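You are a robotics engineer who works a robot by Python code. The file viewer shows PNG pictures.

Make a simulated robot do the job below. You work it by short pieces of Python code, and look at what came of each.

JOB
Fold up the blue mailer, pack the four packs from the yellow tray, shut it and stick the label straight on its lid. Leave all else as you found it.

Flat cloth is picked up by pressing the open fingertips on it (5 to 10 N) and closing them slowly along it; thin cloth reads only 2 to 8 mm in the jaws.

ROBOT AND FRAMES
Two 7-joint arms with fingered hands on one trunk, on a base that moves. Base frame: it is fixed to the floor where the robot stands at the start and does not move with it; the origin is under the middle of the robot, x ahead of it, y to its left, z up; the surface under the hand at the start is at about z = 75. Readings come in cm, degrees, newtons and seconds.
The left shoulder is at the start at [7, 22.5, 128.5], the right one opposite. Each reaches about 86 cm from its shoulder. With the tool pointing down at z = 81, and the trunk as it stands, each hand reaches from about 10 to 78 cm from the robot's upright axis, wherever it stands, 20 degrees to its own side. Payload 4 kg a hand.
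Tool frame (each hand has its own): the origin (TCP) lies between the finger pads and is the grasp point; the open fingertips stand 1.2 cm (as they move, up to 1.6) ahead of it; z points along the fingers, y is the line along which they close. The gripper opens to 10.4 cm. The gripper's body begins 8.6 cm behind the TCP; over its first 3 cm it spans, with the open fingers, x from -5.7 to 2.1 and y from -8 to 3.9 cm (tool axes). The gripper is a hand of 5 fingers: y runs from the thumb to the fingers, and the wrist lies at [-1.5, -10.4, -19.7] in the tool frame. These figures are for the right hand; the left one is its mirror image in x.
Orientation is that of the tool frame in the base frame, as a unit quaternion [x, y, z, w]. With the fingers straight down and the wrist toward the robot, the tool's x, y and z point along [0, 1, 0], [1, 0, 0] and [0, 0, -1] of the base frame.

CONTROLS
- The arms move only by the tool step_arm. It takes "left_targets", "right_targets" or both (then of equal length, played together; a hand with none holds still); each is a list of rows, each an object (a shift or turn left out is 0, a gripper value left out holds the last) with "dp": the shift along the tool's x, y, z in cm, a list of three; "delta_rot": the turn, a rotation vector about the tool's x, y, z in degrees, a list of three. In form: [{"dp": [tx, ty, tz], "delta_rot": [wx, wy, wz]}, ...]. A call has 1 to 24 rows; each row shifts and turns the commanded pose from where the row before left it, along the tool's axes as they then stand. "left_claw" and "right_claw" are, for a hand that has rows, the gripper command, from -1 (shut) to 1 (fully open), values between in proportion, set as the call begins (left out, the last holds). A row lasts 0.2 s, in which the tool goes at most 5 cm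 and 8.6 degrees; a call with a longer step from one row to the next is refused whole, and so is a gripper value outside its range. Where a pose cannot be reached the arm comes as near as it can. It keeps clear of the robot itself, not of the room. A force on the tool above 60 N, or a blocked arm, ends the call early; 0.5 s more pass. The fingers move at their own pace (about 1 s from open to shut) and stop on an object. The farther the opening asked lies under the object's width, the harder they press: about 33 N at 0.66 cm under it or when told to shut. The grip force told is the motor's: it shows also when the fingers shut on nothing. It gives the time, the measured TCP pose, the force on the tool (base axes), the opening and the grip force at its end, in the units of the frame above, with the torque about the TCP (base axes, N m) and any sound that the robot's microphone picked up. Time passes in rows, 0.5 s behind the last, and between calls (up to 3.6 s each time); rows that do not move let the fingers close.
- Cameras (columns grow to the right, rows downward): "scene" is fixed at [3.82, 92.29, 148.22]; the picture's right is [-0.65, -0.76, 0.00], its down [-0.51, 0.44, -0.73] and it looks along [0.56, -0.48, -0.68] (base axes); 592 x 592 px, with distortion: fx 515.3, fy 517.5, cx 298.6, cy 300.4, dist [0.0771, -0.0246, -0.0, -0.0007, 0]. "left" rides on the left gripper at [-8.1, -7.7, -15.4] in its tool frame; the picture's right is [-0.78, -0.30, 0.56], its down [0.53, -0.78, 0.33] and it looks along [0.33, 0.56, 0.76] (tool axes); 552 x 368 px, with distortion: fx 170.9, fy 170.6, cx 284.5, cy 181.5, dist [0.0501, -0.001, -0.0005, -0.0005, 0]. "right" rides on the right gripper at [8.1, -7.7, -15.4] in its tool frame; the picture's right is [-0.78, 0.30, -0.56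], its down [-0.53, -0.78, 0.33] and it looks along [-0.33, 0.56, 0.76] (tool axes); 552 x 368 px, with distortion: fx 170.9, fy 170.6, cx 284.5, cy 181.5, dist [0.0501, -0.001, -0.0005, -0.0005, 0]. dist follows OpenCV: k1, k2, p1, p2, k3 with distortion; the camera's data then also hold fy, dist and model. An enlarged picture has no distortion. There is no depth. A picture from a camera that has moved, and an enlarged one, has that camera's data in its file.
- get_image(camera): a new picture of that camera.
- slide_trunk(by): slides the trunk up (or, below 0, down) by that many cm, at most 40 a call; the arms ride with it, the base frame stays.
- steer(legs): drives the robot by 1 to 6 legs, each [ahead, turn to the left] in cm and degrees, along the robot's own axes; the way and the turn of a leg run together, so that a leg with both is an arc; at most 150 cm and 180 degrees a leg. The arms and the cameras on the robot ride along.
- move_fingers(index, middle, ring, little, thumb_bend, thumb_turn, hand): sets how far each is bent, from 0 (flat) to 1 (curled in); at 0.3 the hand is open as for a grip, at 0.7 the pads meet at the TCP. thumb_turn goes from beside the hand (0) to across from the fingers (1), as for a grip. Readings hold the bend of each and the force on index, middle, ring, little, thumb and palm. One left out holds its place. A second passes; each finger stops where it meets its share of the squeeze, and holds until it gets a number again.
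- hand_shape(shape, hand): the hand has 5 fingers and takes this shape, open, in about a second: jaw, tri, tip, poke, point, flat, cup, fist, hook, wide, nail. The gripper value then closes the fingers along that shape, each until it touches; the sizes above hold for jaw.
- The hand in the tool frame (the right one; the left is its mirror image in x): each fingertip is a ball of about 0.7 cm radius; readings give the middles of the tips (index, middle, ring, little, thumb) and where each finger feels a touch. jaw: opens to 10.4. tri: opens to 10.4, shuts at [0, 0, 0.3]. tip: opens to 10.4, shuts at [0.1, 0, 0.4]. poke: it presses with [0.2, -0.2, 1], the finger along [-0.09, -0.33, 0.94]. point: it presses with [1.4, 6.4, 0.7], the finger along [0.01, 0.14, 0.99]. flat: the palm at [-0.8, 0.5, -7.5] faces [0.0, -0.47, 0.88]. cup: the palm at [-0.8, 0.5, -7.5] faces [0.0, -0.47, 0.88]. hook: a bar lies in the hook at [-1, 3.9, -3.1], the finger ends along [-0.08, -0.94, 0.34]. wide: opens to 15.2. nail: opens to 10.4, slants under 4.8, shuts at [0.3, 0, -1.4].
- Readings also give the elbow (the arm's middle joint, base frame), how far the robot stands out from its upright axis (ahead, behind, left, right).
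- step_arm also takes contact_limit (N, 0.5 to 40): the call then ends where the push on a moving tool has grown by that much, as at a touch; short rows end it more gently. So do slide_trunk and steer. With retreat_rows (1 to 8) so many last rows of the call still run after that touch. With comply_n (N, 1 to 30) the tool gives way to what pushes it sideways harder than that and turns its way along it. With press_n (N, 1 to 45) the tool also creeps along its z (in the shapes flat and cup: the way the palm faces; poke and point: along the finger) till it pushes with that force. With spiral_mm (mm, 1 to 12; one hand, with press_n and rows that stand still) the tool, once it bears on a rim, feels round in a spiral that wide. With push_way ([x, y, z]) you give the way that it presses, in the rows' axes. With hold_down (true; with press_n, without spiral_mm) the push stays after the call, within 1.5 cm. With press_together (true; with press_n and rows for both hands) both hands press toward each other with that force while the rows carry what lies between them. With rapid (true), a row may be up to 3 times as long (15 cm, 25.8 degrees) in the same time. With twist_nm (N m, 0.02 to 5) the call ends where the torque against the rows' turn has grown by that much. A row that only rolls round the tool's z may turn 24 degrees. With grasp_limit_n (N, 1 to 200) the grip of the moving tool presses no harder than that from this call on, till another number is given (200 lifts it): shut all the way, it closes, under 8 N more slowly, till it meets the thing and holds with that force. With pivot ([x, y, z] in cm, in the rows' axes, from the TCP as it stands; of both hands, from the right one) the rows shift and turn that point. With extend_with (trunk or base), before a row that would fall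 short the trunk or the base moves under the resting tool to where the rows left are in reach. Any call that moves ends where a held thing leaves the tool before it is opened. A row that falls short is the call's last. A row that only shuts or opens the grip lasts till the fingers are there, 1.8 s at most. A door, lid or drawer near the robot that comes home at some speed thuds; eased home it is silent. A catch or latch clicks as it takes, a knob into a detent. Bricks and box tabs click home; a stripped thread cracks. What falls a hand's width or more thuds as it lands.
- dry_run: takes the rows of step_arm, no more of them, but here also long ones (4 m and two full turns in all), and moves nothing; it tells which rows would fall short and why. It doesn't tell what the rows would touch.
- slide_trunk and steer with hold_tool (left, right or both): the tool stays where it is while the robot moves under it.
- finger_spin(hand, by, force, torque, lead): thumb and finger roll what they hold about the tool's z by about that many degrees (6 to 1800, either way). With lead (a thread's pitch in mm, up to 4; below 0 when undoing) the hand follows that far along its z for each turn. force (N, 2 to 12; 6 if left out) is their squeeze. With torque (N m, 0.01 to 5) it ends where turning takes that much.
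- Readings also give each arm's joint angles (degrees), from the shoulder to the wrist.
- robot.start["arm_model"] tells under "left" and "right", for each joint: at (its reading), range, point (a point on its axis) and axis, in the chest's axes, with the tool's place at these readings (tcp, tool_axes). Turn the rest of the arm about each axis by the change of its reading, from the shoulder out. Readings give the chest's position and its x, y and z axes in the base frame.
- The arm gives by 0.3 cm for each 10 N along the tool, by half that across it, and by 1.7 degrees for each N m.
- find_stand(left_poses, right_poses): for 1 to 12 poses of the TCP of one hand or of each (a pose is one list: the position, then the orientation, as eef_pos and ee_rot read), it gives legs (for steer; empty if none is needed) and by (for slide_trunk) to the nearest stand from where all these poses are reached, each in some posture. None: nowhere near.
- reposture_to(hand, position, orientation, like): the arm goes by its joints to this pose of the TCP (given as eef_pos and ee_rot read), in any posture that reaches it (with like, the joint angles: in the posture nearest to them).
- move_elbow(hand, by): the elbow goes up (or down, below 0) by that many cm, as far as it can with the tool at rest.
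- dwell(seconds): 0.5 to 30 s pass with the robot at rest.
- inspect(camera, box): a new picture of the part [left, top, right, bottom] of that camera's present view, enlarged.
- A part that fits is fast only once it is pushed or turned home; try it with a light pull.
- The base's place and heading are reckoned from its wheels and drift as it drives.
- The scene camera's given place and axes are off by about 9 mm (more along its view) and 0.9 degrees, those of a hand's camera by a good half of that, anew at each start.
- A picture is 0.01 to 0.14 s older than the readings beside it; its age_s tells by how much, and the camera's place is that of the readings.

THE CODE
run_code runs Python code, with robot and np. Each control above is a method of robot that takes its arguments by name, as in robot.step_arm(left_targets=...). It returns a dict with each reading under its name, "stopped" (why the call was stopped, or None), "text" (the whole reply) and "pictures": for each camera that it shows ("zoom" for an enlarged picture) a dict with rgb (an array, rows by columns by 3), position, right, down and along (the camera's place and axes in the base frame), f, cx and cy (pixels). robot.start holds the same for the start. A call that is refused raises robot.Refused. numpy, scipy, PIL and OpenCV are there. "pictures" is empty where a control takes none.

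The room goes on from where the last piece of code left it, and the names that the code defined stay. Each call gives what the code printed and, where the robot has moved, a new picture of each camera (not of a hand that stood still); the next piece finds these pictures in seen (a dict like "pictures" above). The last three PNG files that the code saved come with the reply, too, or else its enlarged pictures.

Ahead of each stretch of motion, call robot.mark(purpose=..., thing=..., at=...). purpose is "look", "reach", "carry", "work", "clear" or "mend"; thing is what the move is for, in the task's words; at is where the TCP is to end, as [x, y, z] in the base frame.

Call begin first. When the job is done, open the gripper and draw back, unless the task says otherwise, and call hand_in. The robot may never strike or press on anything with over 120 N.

Request:
begin()

```text
The code runs in /workdir/runs/start0.
clock: 0.0
left_eef_pos: [35.57, 31.07, 92.93]
left_ee_rot: [0.707, 0.707, 0.0, 0.0]
left_ft_force: [-0.7, 0.0, -0.8]
left_moment: [0.02, -0.01, -0.01]
left_gripper_width: 10.35
left_finger_force: 0.1
left_shape: jaw
left_bend: [0.3, 0.3, 0.3, 0.3, 0.3, 0.97]
left_finger forces: [0.1, 0.0, 0.0, 0.0, 0.0, 0.0]
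left_fingertips: [[-0.62, 5.77, 0.33], [1.12, 5.89, 0.35], [2.81, 6.02, 0.01], [4.3, 5.74, -1.91], [0.0, -5.96, 0.23]]
left_joint angles: [-27.6, 39.2, 10.1, 139.3, 26.5, -72.8, 24.2]
left_elbow: [-3.26, 43.29, 104.94]
right_eef_pos: [37.33, 1.17, 90.75]
right_ee_rot: [0.707, 0.707, 0.0, 0.0]
right_ft_force: [0.0, -0.5, -0.2]
right_moment: [0.0, -0.01, 0.03]
right_gripper_width: 10.36
right_finger_force: 0.0
right_shape: jaw
right_bend: [0.3, 0.3, 0.3, 0.3, 0.3, 0.97]
right_finger forces: [0.1, 0.0, 0.1, 0.1, 0.0, 0.0]
right_fingertips: [[0.55, 5.72, 0.21], [-1.16, 5.88, 0.37], [-2.74, 5.92, -0.02], [-4.31, 5.7, -1.88], [-0.01, -5.86, 0.23]]
right_joint angles: [-5.8, -7.0, -43.0, 121.5, -31.9, -90.5, 30.9]
right_elbow: [5.28, -17.2, 95.93]
trunk travel left (down, up): [-78.0, 16.0]
robot x, y, heading: [0.23, -0.22, 0.2]
stands out: [44.9, 27.0, 51.4, 30.8]
chest position: [0.04, 0.03, 128.51]
chest axes: [[1.0, 0.0, -0.0001], [0.0, 1.0, -0.0002], [0.0001, 0.0002, 1.0]]
at 0 s; pictures: scene, right, left
```

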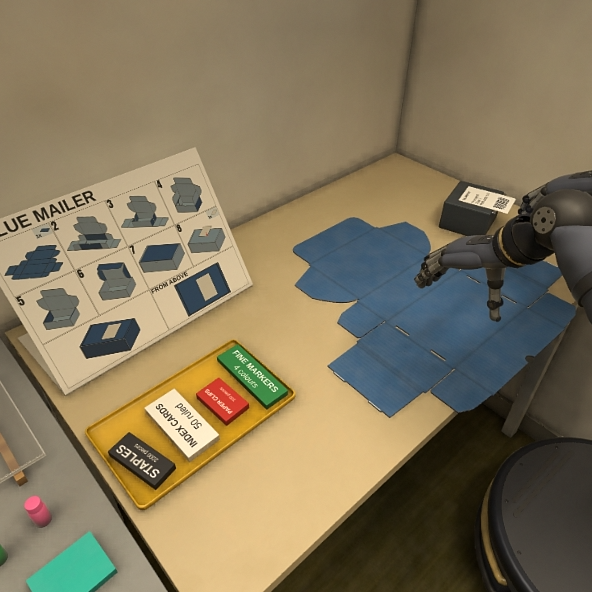

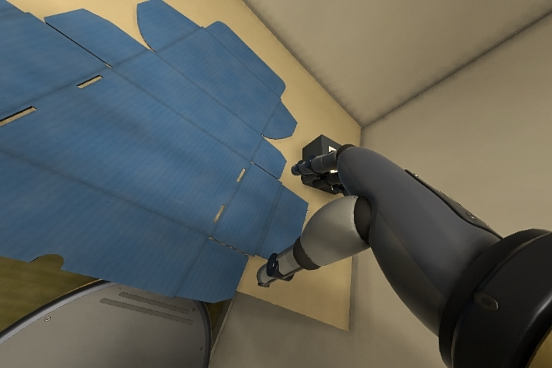

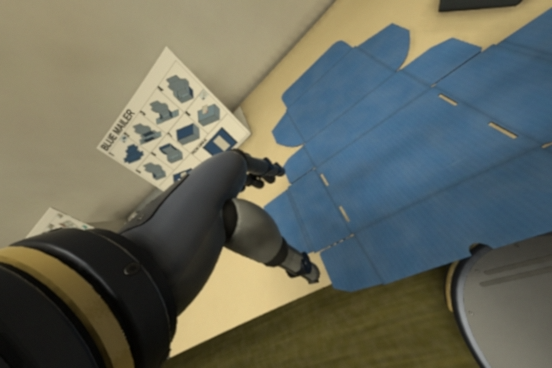

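```python
from PIL import Image
import os
print(robot.start.keys())
for k,v in robot.start.items():
    if k not in('pictures','text'): print(k, v)
def sv(p,name):
    Image.fromarray(p['rgb']).save(name)
r=robot.inspect(camera='scene',box=[0,140,260,400])
print(r['text']); print({k:v for k,v in r['pictures']['zoom'].items() if k!='rgb'}, r['pictures']['zoom']['rgb'].shape)
sv(r['pictures']['zoom'],'board.png')
```

```text
dict_keys(['stopped', 'text', 'clock', 'left_eef_pos', 'left_ee_rot', 'left_ft_force', 'left_moment', 'left_gripper_width', 'left_finger_force', 'left_shape', 'left_bend', 'left_finger forces', 'left_fingertips', 'left_joint angles', 'left_elbow', 'right_eef_pos', 'right_ee_rot', 'right_ft_force', 'right_moment', 'right_gripper_width', 'right_finger_force', 'right_shape', 'right_bend', 'right_finger forces', 'right_fingertips', 'right_joint angles', 'right_elbow', 'trunk travel left (down, up)', 'robot x, y, heading', 'stands out', 'chest position', 'chest axes', 'pictures', 'arm_model'])
stopped None
clock 0.0
left_eef_pos [35.57, 31.07, 92.93]
left_ee_rot [0.707, 0.707, 0.0, 0.0]
left_ft_force [-0.7, 0.0, -0.8]
left_moment [0.02, -0.01, -0.01]
left_gripper_width 10.35
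left_finger_force 0.1
left_shape jaw
left_bend [0.3, 0.3, 0.3, 0.3, 0.3, 0.97]
left_finger forces [0.1, 0.0, 0.0, 0.0, 0.0, 0.0]
left_fingertips [[-0.62, 5.77, 0.33], [1.12, 5.89, 0.35], [2.81, 6.02, 0.01], [4.3, 5.74, -1.91], [0.0, -5.96, 0.23]]
left_joint angles [-27.6, 39.2, 10.1, 139.3, 26.5, -72.8, 24.2]
left_elbow [-3.26, 43.29, 104.94]
right_eef_pos [37.33, 1.17, 90.75]
right_ee_rot [0.707, 0.707, 0.0, 0.0]
right_ft_force [0.0, -0.5, -0.2]
right_moment [0.0, -0.01, 0.03]
right_gripper_width 10.36
right_finger_force 0.0
right_shape jaw
right_bend [0.3, 0.3, 0.3, 0.3, 0.3, 0.97]
right_finger forces [0.1, 0.0, 0.1, 0.1, 0.0, 0.0]
right_fingertips [[0.55, 5.72, 0.21], [-1.16, 5.88, 0.37], [-2.74, 5.92, -0.02], [-4.31, 5.7, -1.88], [-0.01, -5.86, 0.23]]
right_joint angles [-5.8, -7.0, -43.0, 121.5, -31.9, -90.5, 30.9]
right_elbow [5.28, -17.2, 95.93]
trunk travel left (down, up) [-78.0, 16.0]
robot x, y, heading [0.23, -0.22, 0.2]
stands out [44.9, 27.0, 51.4, 30.8]
chest position [0.04, 0.03, 128.51]
chest axes [[1.0, 0.0, -0.0001], [0.0, 1.0, -0.0002], [0.0001, 0.0002, 1.0]]
arm_model {'left': {'at': [-27.56, 39.2, 10.1, 139.35, 26.46, -72.8, 24.16], 'range': [[-66.0, 170.0], [-23.0, 147.0], [-147.0, 147.0], [2.0, 144.0], [-164.0, 164.0], [-115.0, 115.0], [-172.0, 172.0]], 'point': [[6.99, 15.48, 0.01], [6.99, 22.48, 0.01], [3.44, 28.74, -6.79], [-2.99, 43.61, -23.37], [6.61, 40.76, -21.95], [25.04, 32.52, -15.87], [28.35, 32.52, -20.26]], 'axis': [[0.0, -1.0, -0.0002], [0.8865, 0.0001, -0.4627], [0.3585, -0.6321, 0.6869], [-0.1324, -0.7628, -0.6329], [-0.874, 0.391, -0.2884], [-0.3268, -0.9124, -0.2464], [-0.6019, -0.0001, 0.7986]], 'slides': [False, False, False, False, False, False, False], 'tcp': [35.48, 31.02, -35.59], 'tool_axes': [[0.0, 1.0, 0.0001], [1.0, 0.0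, 0.0001], [0.0001, 0.0001, -1.0]]}, 'right': {'at': [-5.76, -6.95, -43.01, 121.49, -31.88, -90.52, 30.94], 'range': [[-66.0, 170.0], [-23.0, 147.0], [-147.0, 147.0], [2.0, 144.0], [-164.0, 164.0], [-115.0, 115.0], [-172.0, 172.0]], 'point': [[6.99, -15.52, 0.0], [6.99, -22.52, 0.0], [6.0, -21.32, -9.77], [5.18, -17.17, -32.57], [12.51, -11.15, -29.05], [26.84, -0.32, -18.02], [30.15, -0.32, -22.41]], 'axis': [[0.0, -1.0, -0.0002], [-0.995, 0.0, 0.1003], [-0.0996, 0.1212, -0.9876], [0.6698, -0.7259, -0.1566], [0.6795, 0.5141, 0.5235], [0.4106, -0.8577, 0.3094], [0.6018, 0.0, -0.7986]], 'slides': [False, False, False, False, False, False, False], 'tcp': [37.28, 1.18, -37.74], 'tool_axes': [[0.0001, 1.0, 0.0001], [1.0, -0.0001, 0.0], [0.0, 0.0001, -1.0]]}}
2.30 times; it has an f, cx and cy of its own
{'position': array([  3.82,  92.29, 148.22]), 'right': array([-0.6528, -0.7575,  0.    ]), 'down': array([-0.514 ,  0.4429, -0.7346]), 'along': array([ 0.5565, -0.4796, -0.6785]), 'f': 1185.4, 'cx': 675.2, 'cy': 364.5, 'age_s': 0.074} (592, 592, 3)
at 0 s; pictures: board.png
```

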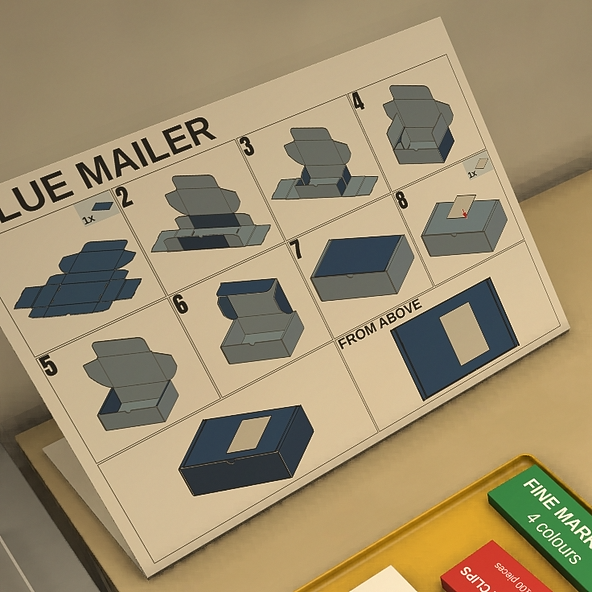

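```python
def zoom(cam,box,name=None):
    r=robot.inspect(camera=cam,box=list(box)); p=r['pictures']['zoom']
    if name: sv(p,name)
    return p
zoom('scene',[0,205,130,335],'b1.png');zoom('scene',[110,160,240,290],'b2.png');zoom('scene',[25,255,155,385],'b3.png');
```

```text
at 0 s; pictures: b1.png, b2.png, b3.png
```

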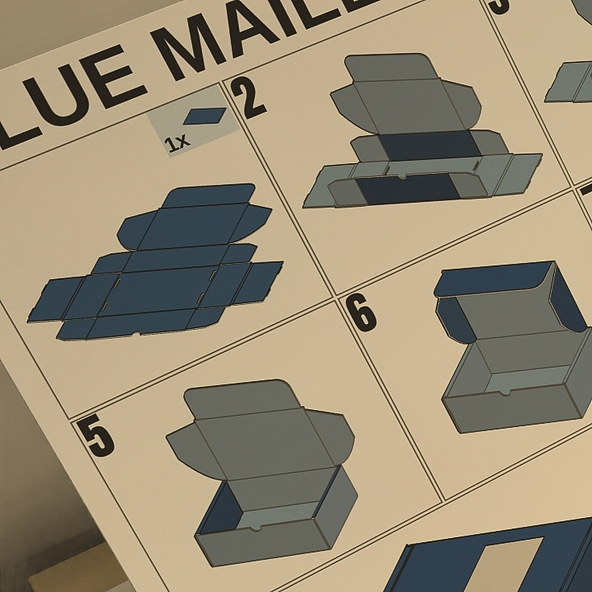

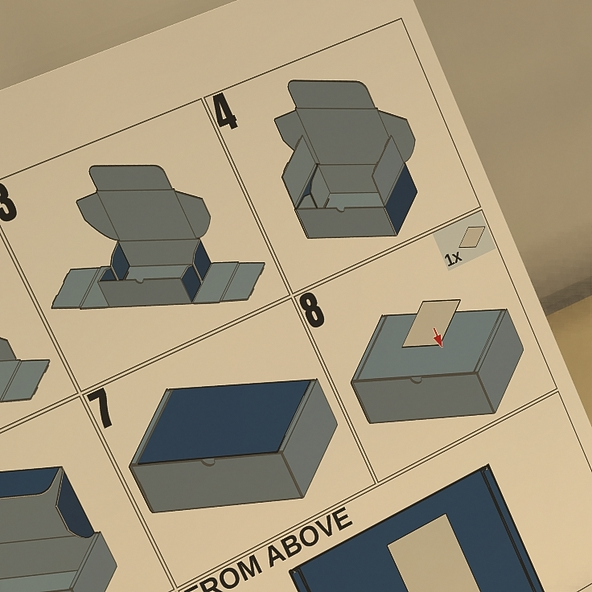

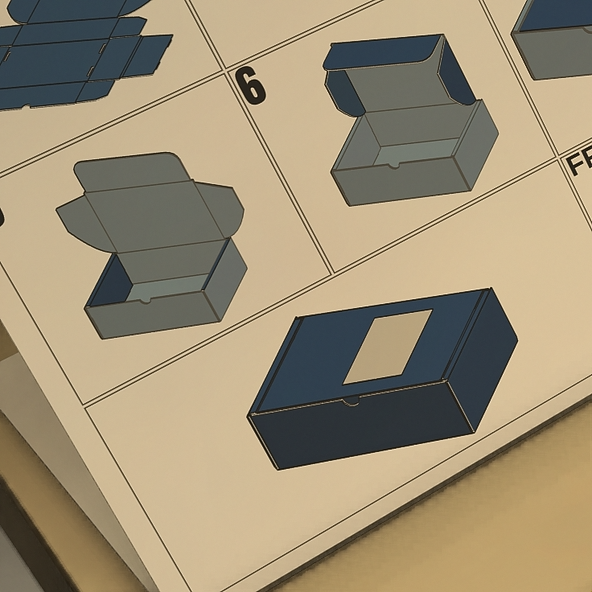

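```python
zs1=zoom('scene',[285,150,592,457],'z1.png');zs2=zoom('scene',[425,160,535,270],'z2.png');zs3=zoom('scene',[80,310,300,530],'z3.png');
```

```text
at 0 s; pictures: z1.png, z2.png, z3.png
```

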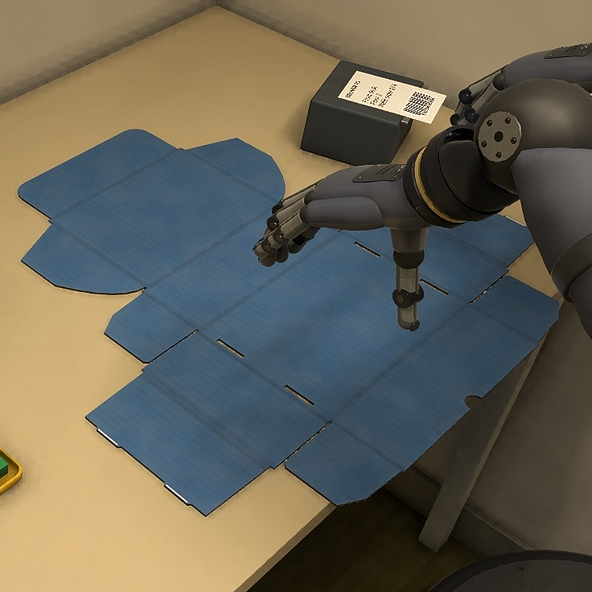

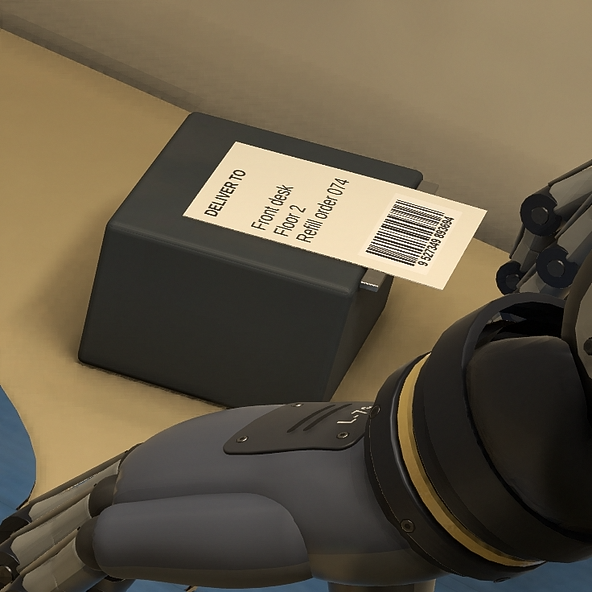

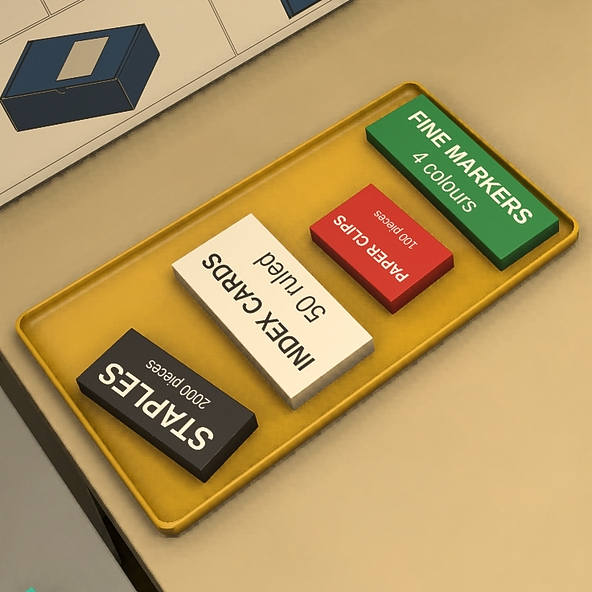

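```python
zr1=zoom('right',[0,0,330,330],'z1.png');zl1=zoom('left',[240,0,552,312],'z2.png');zs4=zoom('scene',[150,235,250,335],'z3.png');
for c in ('left','right','scene'): print({k:v for k,v in robot.start['pictures'][c].items() if k!='rgb'})
```

```text
{'position': array([ 27.77,  22.97, 108.42]), 'right': array([-0.2951, -0.7762, -0.5573]), 'down': array([-0.778 ,  0.5338, -0.3315]), 'along': array([ 0.5547,  0.3356, -0.7614]), 'f': 170.9, 'cx': 284.5, 'cy': 181.5, 'fy': 170.6, 'dist': array([ 0.0501, -0.001 , -0.0005, -0.0005,  0.    ]), 'model': 'radial', 'age_s': 0.072}
{'position': array([ 29.54,   9.52, 106.13]), 'right': array([ 0.2955, -0.7752,  0.5583]), 'down': array([-0.7766, -0.5352, -0.3322]), 'along': array([ 0.5563, -0.3354, -0.7602]), 'f': 170.9, 'cx': 284.5, 'cy': 181.5, 'fy': 170.6, 'dist': array([ 0.0501, -0.001 , -0.0005, -0.0005,  0.    ]), 'model': 'radial', 'age_s': 0.097}
{'position': array([  3.82,  92.29, 148.22]), 'right': array([-0.6528, -0.7575,  0.    ]), 'down': array([-0.514 ,  0.4429, -0.7346]), 'along': array([ 0.5565, -0.4796, -0.6785]), 'f': 515.3, 'cx': 298.6, 'cy': 300.4, 'fy': 517.5, 'dist': array([ 0.0771, -0.0246, -0.    , -0.0007,  0.    ]), 'model': 'radial', 'age_s': 0.074}
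at 0 s; pictures: z1.png, z2.png, z3.png
```

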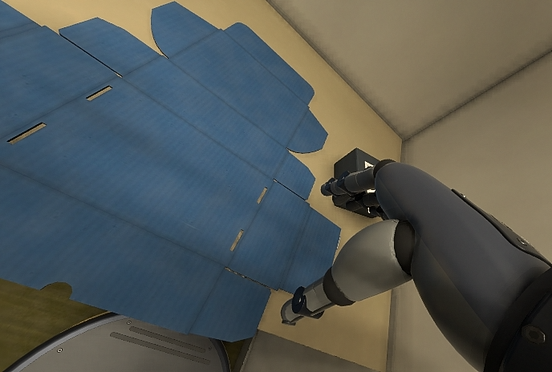

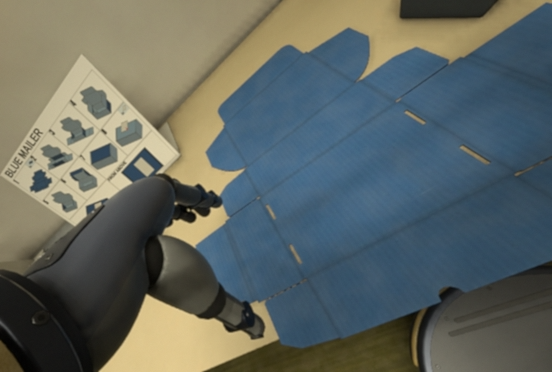

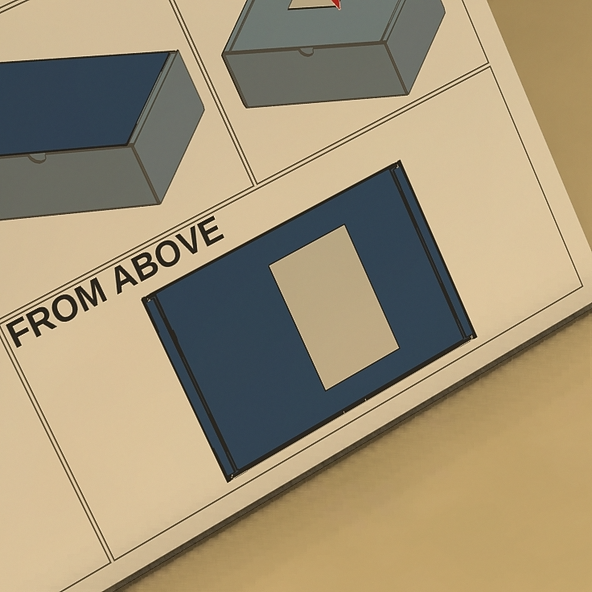

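```python
import cv2
from scipy.spatial.transform import Rotation as Rot
from PIL import ImageDraw
def camR(p): return np.array([p['right'],p['down'],p['along']],float)
def proj(p,P):
    P=np.atleast_2d(np.array(P,float)); q=(P-np.array(p['position']))@camR(p).T
    x=q[:,0]/q[:,2]; y=q[:,1]/q[:,2]
    if 'dist' in p and p['dist'] is not None:
        k1,k2,p1,p2,k3=p['dist']; r2=x*x+y*y; d=1+k1*r2+k2*r2**2+k3*r2**3
        x,y=x*d+2*p1*x*y+p2*(r2+2*x*x), y*d+p1*(r2+2*y*y)+2*p2*x*y
    out=np.c_[p['f']*x+p['cx'],p.get('fy',p['f'])*y+p['cy']]
    out[q[:,2]<=0.5]=-1e4
    return out
def ray(p,uv):
    uv=np.atleast_2d(np.array(uv,float))
    if 'dist' in p and p['dist'] is not None:
        K=np.array([[p['f'],0,p['cx']],[0,p.get('fy',p['f']),p['cy']],[0,0,1]])
        xy=cv2.undistortPointsIter(uv.reshape(-1,1,2),K,np.array(p['dist'],float),None,None,(3,50,1e-9)).reshape(-1,2)
    else:
        xy=(uv-[p['cx'],p['cy']])/p['f']
    d=np.c_[xy,np.ones(len(xy))]@camR(p)
    return d/np.linalg.norm(d,axis=1)[:,None]
def unproj(p,uv,z):
    d=ray(p,uv); o=np.array(p['position'],float)
    return o+d*((z-o[2])/d[:,2])[:,None]
def tri(obs):
    A=np.zeros((3,3));b=np.zeros(3)
    for p,uv in obs:
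        d=ray(p,uv)[0];M=np.eye(3)-np.outer(d,d);A+=M;b+=M@np.array(p['position'])
    X=np.linalg.solve(A,b)
    res=[np.linalg.norm(np.cross(X-np.array(p['position']),ray(p,uv)[0])) for p,uv in obs]
    return X,res
def ortho(p,xr,yr,z,s=12,name=None,grid=5):
    # up=+x, left=+y
    H=int((xr[1]-xr[0])*s);W=int((yr[1]-yr[0])*s)
    X=xr[1]-(np.arange(H)+.5)/s;Y=yr[1]-(np.arange(W)+.5)/s
    XX,YY=np.meshgrid(X,Y,indexing='ij')
    uv=proj(p,np.c_[XX.ravel(),YY.ravel(),np.full(XX.size,z)]).astype(np.float32)
    im=cv2.remap(p['rgb'],uv[:,0].reshape(H,W),uv[:,1].reshape(H,W),cv2.INTER_CUBIC)
    I=Image.fromarray(im)
    if grid:
        D=ImageDraw.Draw(I)
        for x in np.arange(np.ceil(xr[0]/grid)*grid,xr[1],grid):
            v=(xr[1]-x)*s; D.text((2,v-5),'%g'%x,fill=(255,0,0))
            for y in np.arange(np.ceil(yr[0]/grid)*grid,yr[1],grid):
                u=(yr[1]-y)*s; D.line([u-2,v,u+2,v],fill=(255,0,0));D.line([u,v-2,u,v+2],fill=(255,0,0))
        for y in np.arange(np.ceil(yr[0]/grid)*grid,yr[1],grid):
            D.text(((yr[1]-y)*s-5,2),'%g'%y,fill=(255,0,0))
    if name:I.save(name)
    return I
P0=robot.start['pictures']
ortho(zs1,(20,85),(-20,55),75.3,13,'o1.png');ortho(P0['right'],(20,85),(-20,55),75.3,13,'o2.png');ortho(P0['left'],(20,85),(-20,55),75.3,13,'o3.png');
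```

```text
at 0 s; pictures: o1.png, o2.png, o3.png
```

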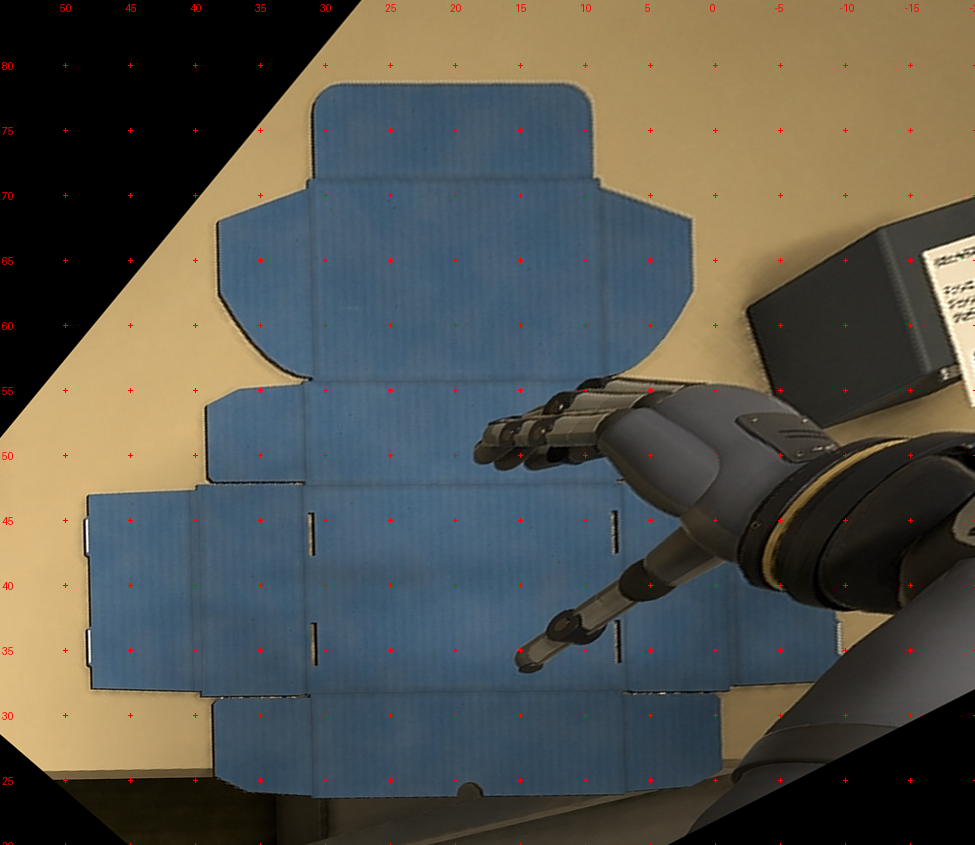

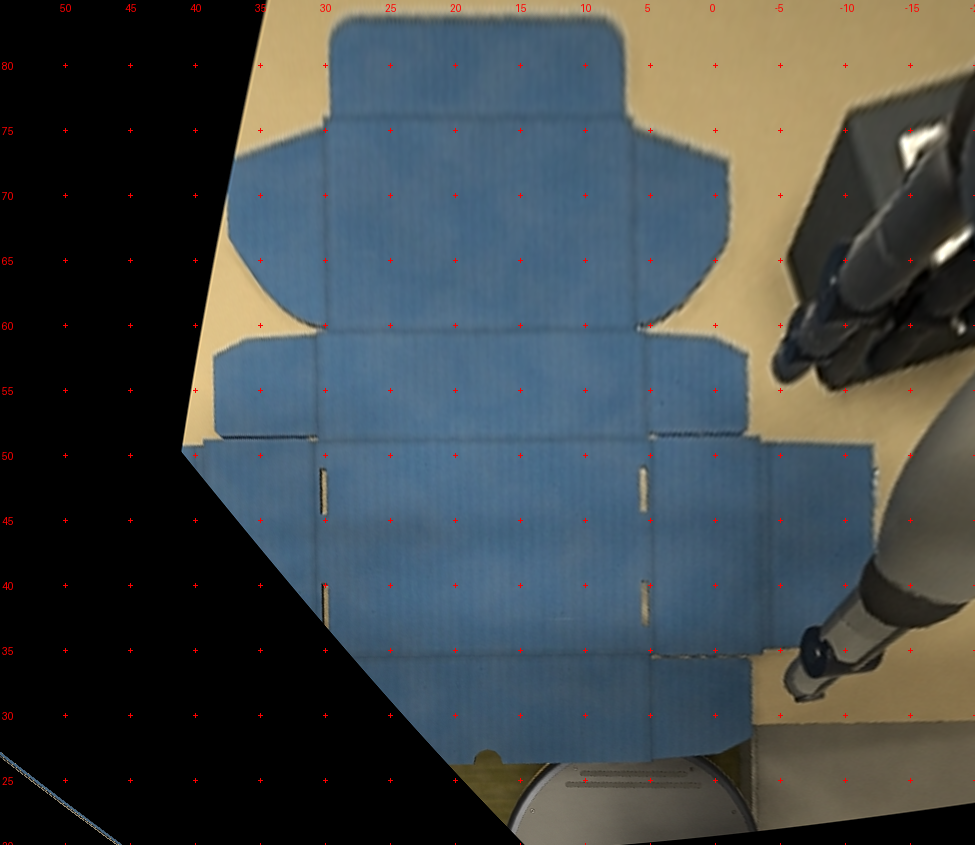

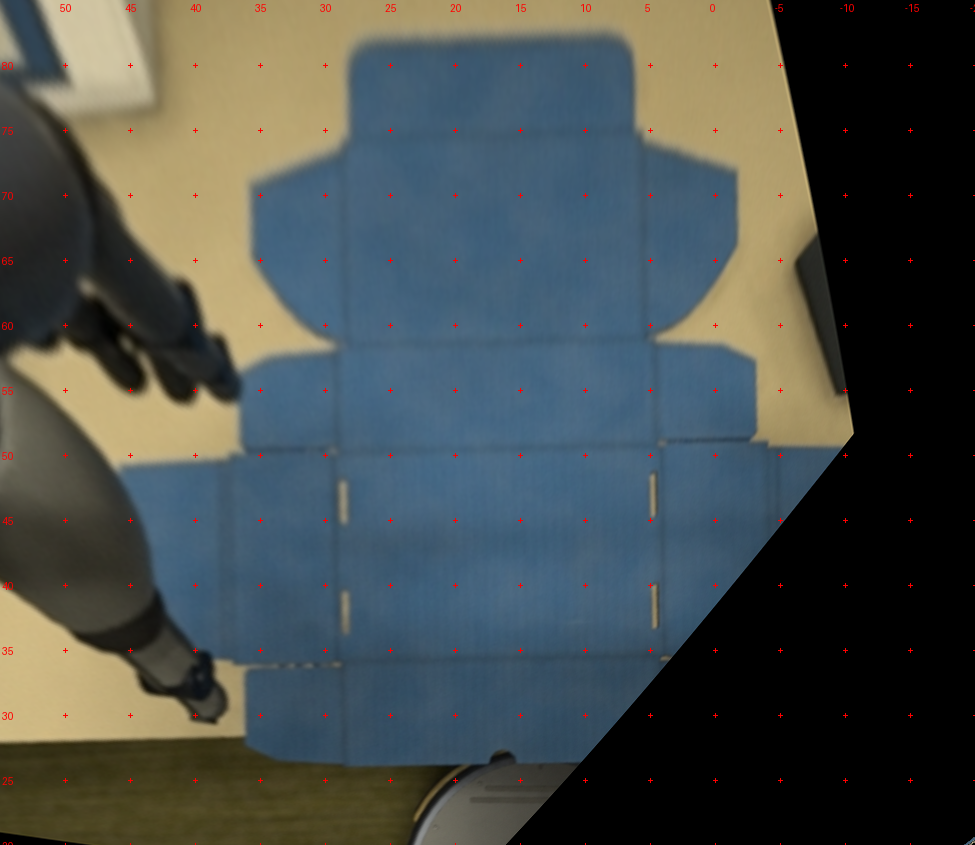

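```python
za=zoom('scene',[320,325,420,425],'z1.png');zb=zoom('scene',[285,210,385,310],'z2.png');zc=zoom('scene',[410,230,520,340],'z3.png');
```

```text
at 0 s; pictures: z1.png, z2.png, z3.png
```

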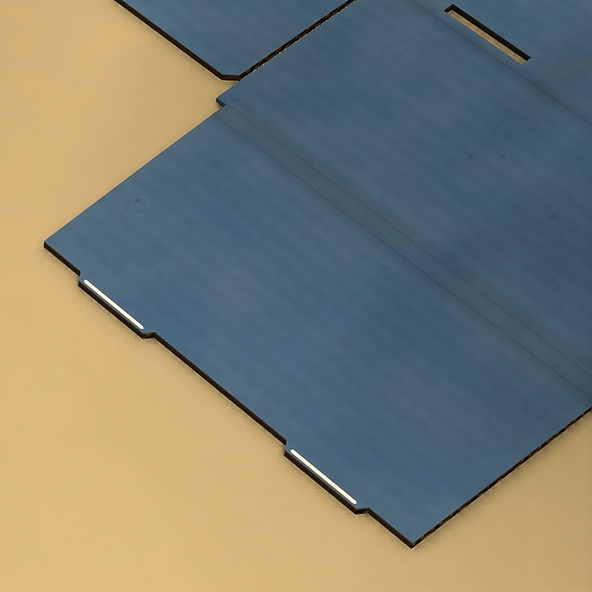

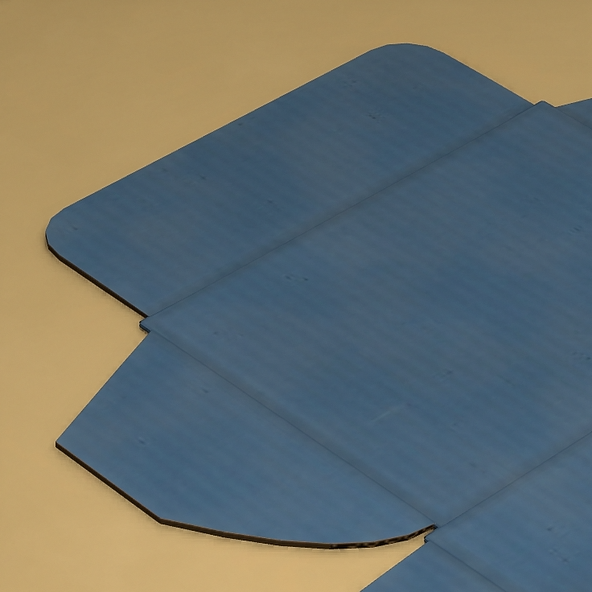

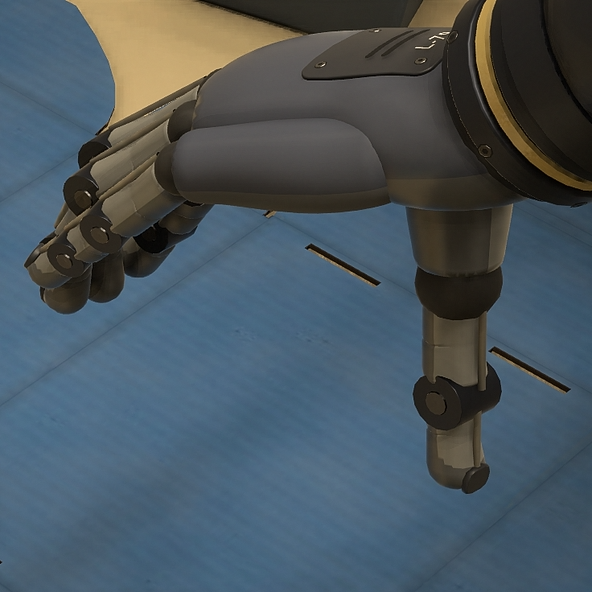

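```python
def Rm(st,h): return Rot.from_quat(st[h+'_ee_rot']).as_matrix()
def tips(st,h): return np.array(st[h+'_eef_pos'])+np.array(st[h+'_fingertips'])@Rm(st,h).T
def overlay(p,pts,name,r=4,scale=1,lines=None):
    I=Image.fromarray(p['rgb']); 
    if scale!=1: I=I.resize((int(I.width*scale),int(I.height*scale)),Image.BICUBIC)
    D=ImageDraw.Draw(I)
    if pts is not None and len(pts):
      for i,(u,v) in enumerate((proj(p,pts)+.5)*scale-.5):
        D.ellipse([u-r,v-r,u+r,v+r],outline=(255,0,0));D.text((u+r,v),str(i),fill=(255,255,0))
    for L in (lines or []):
        uv=(proj(p,L)+.5)*scale-.5
        if (uv>-5000).all(): D.line([tuple(a) for a in uv],fill=(255,0,0))
    I.save(name)
S0=robot.start
T=np.r_[tips(S0,'left'),tips(S0,'right')]
overlay(zc,T,'z1.png')
zrt=zoom('right',[230,130,400,300]);overlay(zrt,T[5:],'z2.png',scale=1.6)
zlt=zoom('left',[200,130,370,300]);overlay(zlt,T[:5],'z3.png',scale=1.6)
print(proj(zc,T)); print(proj(zrt,T[5:]),proj(zlt,T[:5]))
```

```text
[[ 109.66775097  194.43565153]
 [  71.16682911  215.9618683 ]
 [  34.57213951  228.09085034]
 [  19.53005823  204.11912459]
 [ 416.49978505  392.84066443]
 [ 553.1409356  -100.82531438]
 [ 573.60470759 -115.3434356 ]
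 [ 598.79653952 -139.50782876]
 [ 641.3558239  -194.341776  ]
 [ 852.51722494   31.82608825]]
[[233.49866667  94.30262388]
 [254.14864197 109.08414816]
 [277.69264643 120.45656881]
 [318.63207111 127.54781647]
 [170.19411563 311.1804641 ]] [[257.60442812  91.39229955]
 [235.15085883 106.11581337]
 [210.51930839 117.54917886]
 [170.27000694 124.22431218]
 [321.37771627 310.02845629]]
at 0 s; pictures: z1.png, z2.png, z3.png
```

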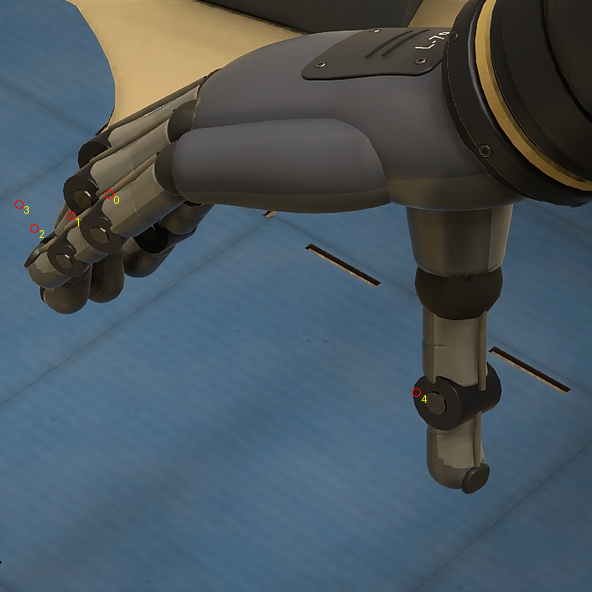

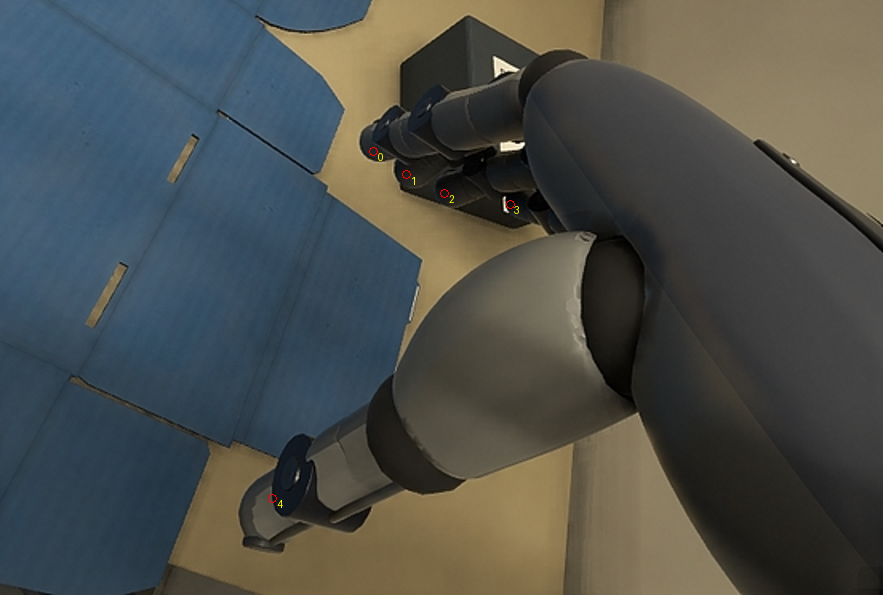

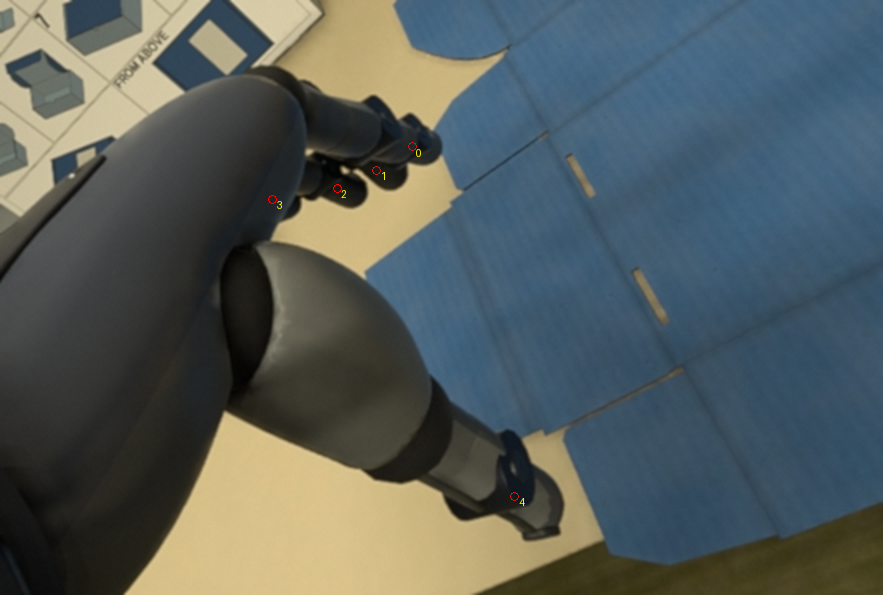

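```python
from scipy.optimize import least_squares
def o2w(u,v,xr=(20,85),yr=(-20,55),s=13,z=75.3): return np.array([xr[1]-(v+.5)/s,yr[1]-(u+.5)/s,z])
names=['sFL','sNL','sFR','sNR','notch','lidL','lidR','wingL','wingR','earBL']
man={'scene':[(311.5,534),(314,644),(615,532),(618.5,641),(470,783),(307,180),(600,179),(218,222),(692,219),(207,407)],
'right':[(323.5,491),None,(643.5,489),(645,603),(488,750),(324,118),(633,118),None,(729,161),(214,356)],
'left':[(343.5,502),(345.5,612),(653.5,494),(655,605),(503,751),None,(642,130),(250,183),(738,171),None]}
src={'scene':zs1,'right':P0['right'],'left':P0['left']}
OBS=[]
for c in man:
    for i,m in enumerate(man[c]):
        if m: OBS.append((c,src[c],i,proj(src[c],o2w(*m))[0]))
TL,TR=tips(S0,'left'),tips(S0,'right')
FO=[('scene',zc,TL[4],(451,465),4),('scene',zc,TL[3],(48,268),4),('scene',zc,TL[2],(66,292),4),('scene',zc,TL[1],(104,281),4),('scene',zc,TL[0],(142,259),4)]
for i,uv in zip((0,1,2,4),[(377,142),(411,172),(452,190),(267,515)]): FO.append(('right',zrt,TR[i],np.array(uv)/1.6,3))
for i,uv in zip((0,1,2,4),[(425,146),(389,171),(350,189),(535,508)]): FO.append(('left',zlt,TL[i],np.array(uv)/1.6,3))
def corr(p,d):
    # d: shift (cam axes, cm), rotvec (cam axes, deg)
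    q=dict(p);R=camR(p)
    q['position']=np.array(p['position'])+np.array(d[:3])@R
    R2=Rot.from_rotvec(np.radians(d[3:6])).as_matrix().T@R
    q['right'],q['down'],q['along']=R2
    return q
cams=['scene','right','left']
def res(x):
    D={c:x[6*i:6*i+6] for i,c in enumerate(cams)};z=x[18];pts=x[19:].reshape(-1,2);r=[]
    for c,p,i,uv in OBS: r+=list((proj(corr(p,D[c]),[*pts[i],z])[0]-uv)/(1.0 if c=='scene' else 0.6))
    for c,p,X,uv,sg in FO: r+=list((proj(corr(p,D[c]),X)[0]-uv)/sg)
    r+=list(D['scene']/np.array([.6,.6,1.0,.7,.7,.7]))
    for c in('right','left'): r+=list(D[c]/np.array([.35,.35,.5,.4,.4,.4]))
    r.append((z-75.3)/1.0)
    return np.array(r)
x0=np.r_[np.zeros(18),75.3,np.array([o2w(*m)[:2] for m in man['scene']]).ravel()]
so=least_squares(res,x0);x=so.x
print(so.cost, np.round(x[:18].reshape(3,6),2),x[18]); cov=np.linalg.inv(so.jac.T@so.jac);print(np.round(np.sqrt(np.diag(cov)),2))
for n,pt in zip(names,x[19:].reshape(-1,2)):print(n,np.round(pt,2))
CAL={c:x[6*i:6*i+6] for i,c in enumerate(cams)};ZB=x[18]
print(np.round(so.fun,1))
```

```text
10.371544821081851 [[ 0.07 -0.51  0.89  0.98 -0.52 -0.2 ]
 [-0.14  0.14  0.86  0.04  0.25 -0.6 ]
 [-0.41 -0.14  0.3  -0.2  -0.16  0.08]] 75.10769186502392
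[0.3  0.28 0.49 0.18 0.22 0.19 0.11 0.11 0.13 0.22 0.24 0.17 0.12 0.12
 0.14 0.23 0.23 0.19 0.16 0.13 0.1  0.11 0.11 0.15 0.13 0.12 0.13 0.09
 0.1  0.3  0.18 0.33 0.19 0.29 0.18 0.32 0.21 0.19 0.14]
sFL [46.88 29.12]
sNL [38.27 28.92]
sFR [47.39  5.14]
sNR [38.81  4.99]
notch [27.55 16.7 ]
lidL [74.93 29.32]
lidR [75.41  6.1 ]
wingL [71.49 36.38]
wingR [72.32 -1.26]
earBL [56.84 37.31]
[-0.   0.3 -0.1 -0.1  0.  -0.  -0.3  0.1 -0.3 -0.4  0.2 -0.   0.   0.1
  0.  -0.   0.5 -0.  -0.4 -0.  -0.   0.4  0.  -0.3 -0.1 -0.7 -0.1  0.4
  0.1 -0.4  0.2 -0.2  0.5  0.  -0.2  0.5 -0.4 -0.3  0.1  0.1  0.1  0.1
  0.5  0.2 -0.1 -0.2  0.1  0.1 -0.  -0.  -0.5  0.1  0.8 -0.6  0.6  0.3
 -0.2  0.3 -0.4 -0.  -0.1  0.  -0.   0.9 -0.1 -0.1 -0.5  0.2  0.3 -1.
 -0.   0.3 -0.1  0.1 -0.4  0.2 -0.2 -0.7  0.1 -0.9  0.9  1.4 -0.7 -0.3
 -0.4  0.4  1.7  0.1  0.6 -1.5 -1.2 -0.4  0.6 -0.5 -0.4  0.2 -0.2]
at 0 s; pictures: none, as the robot has not moved
```

```python
def C(p,c): return corr(p,CAL[c])
def Z(cam,box,name=None): return C(zoom(cam,box,name),cam)
ortho(C(zs1,'scene'),(22,86),(-16,50),ZB,16,'o1.png');ortho(C(P0['right'],'right'),(22,86),(-16,50),ZB,16,'o2.png');ortho(C(P0['scene'],'scene'),(15,110),(-50,110),ZB-.3,7,'o3.png',grid=10);
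```

```text
at 0 s; pictures: o1.png, o2.png, o3.png
```

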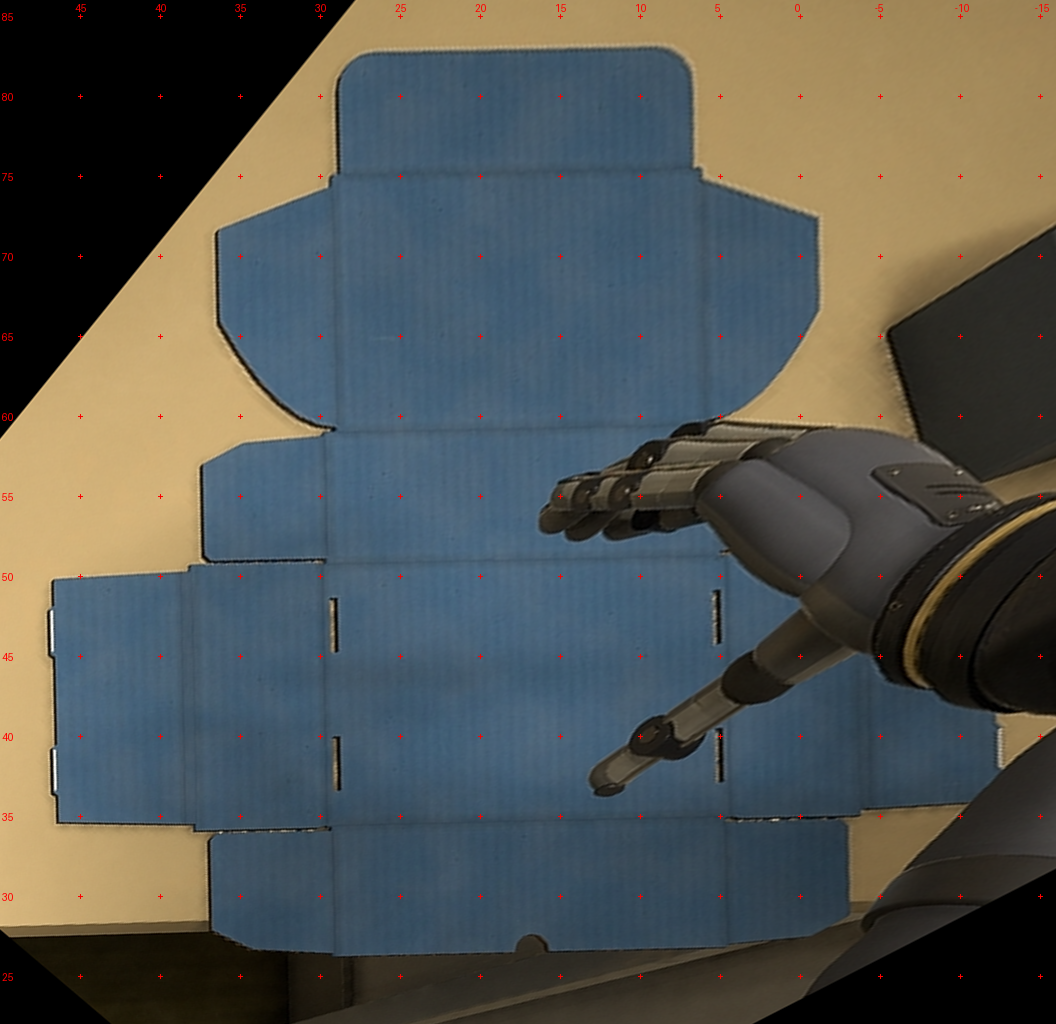

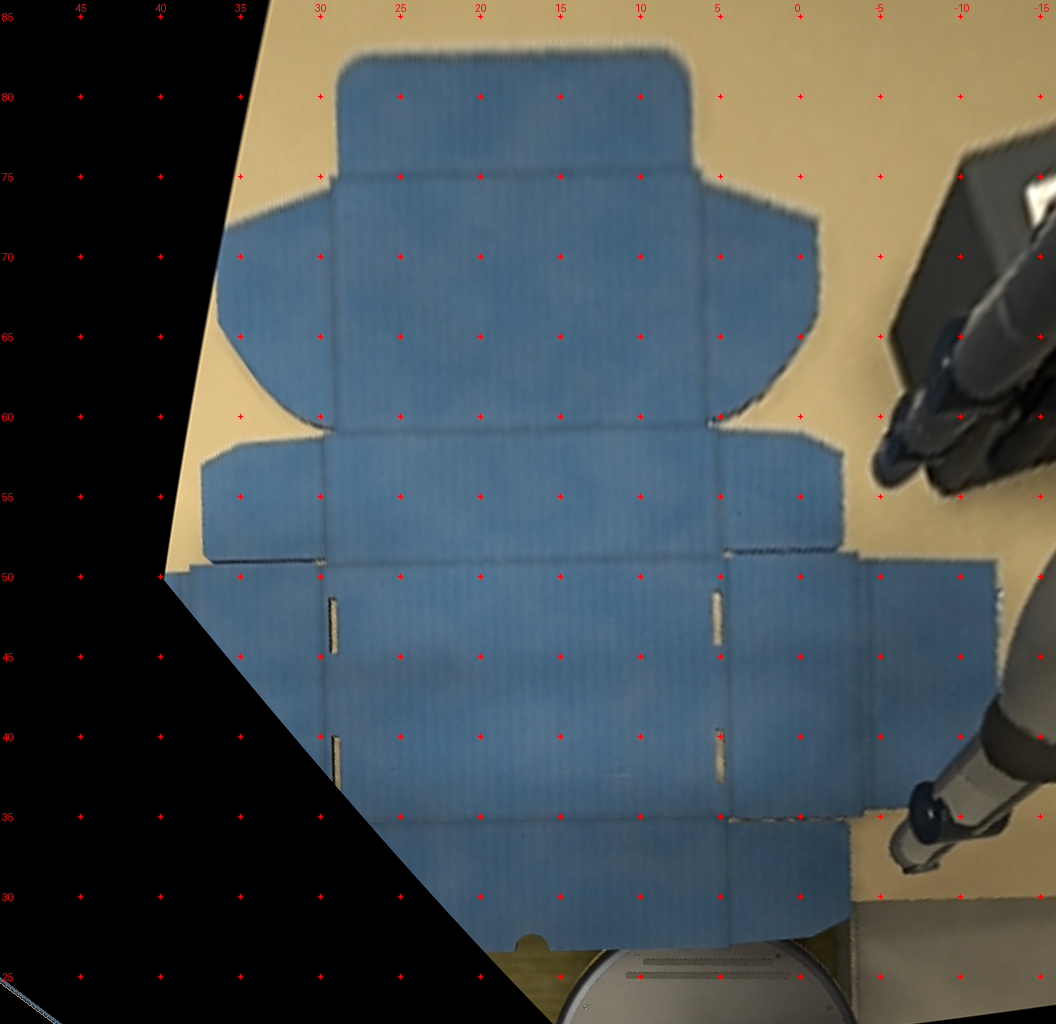

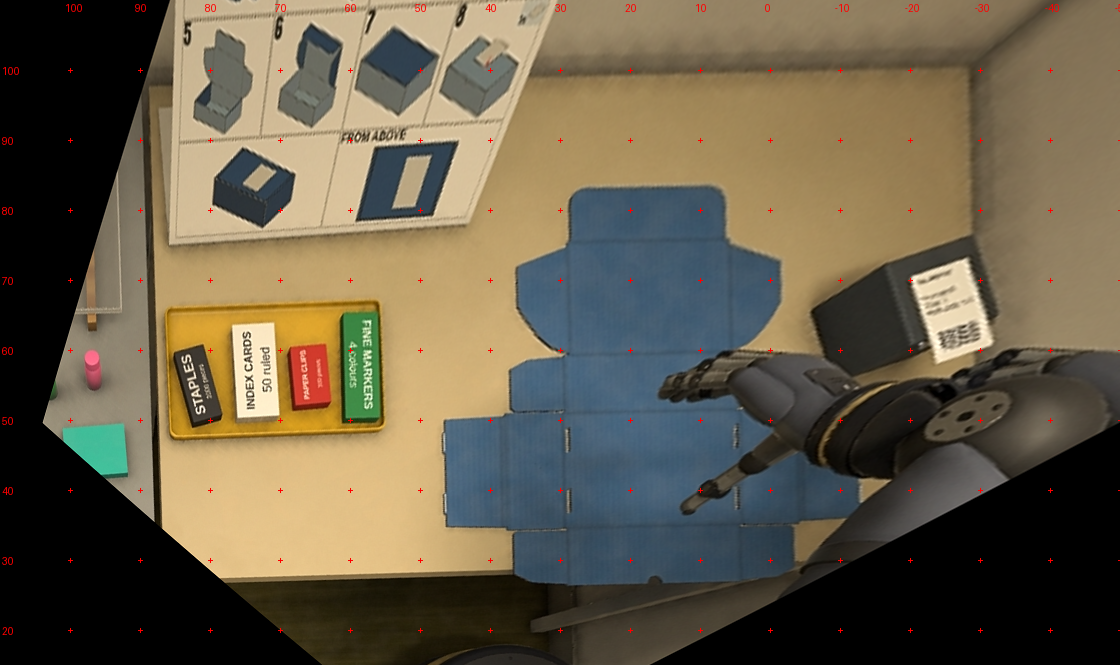

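```python
zz=Z('scene',[400,300,592,492],'z1.png')
ortho(C(P0['scene'],'scene'),(-40,110),(-80,110),0,5,'o1.png',grid=10);ortho(C(P0['right'],'right'),(-40,110),(-80,110),0,5,'o2.png',grid=10)
```

```text
at 0 s; pictures: z1.png, o1.png, o2.png
```

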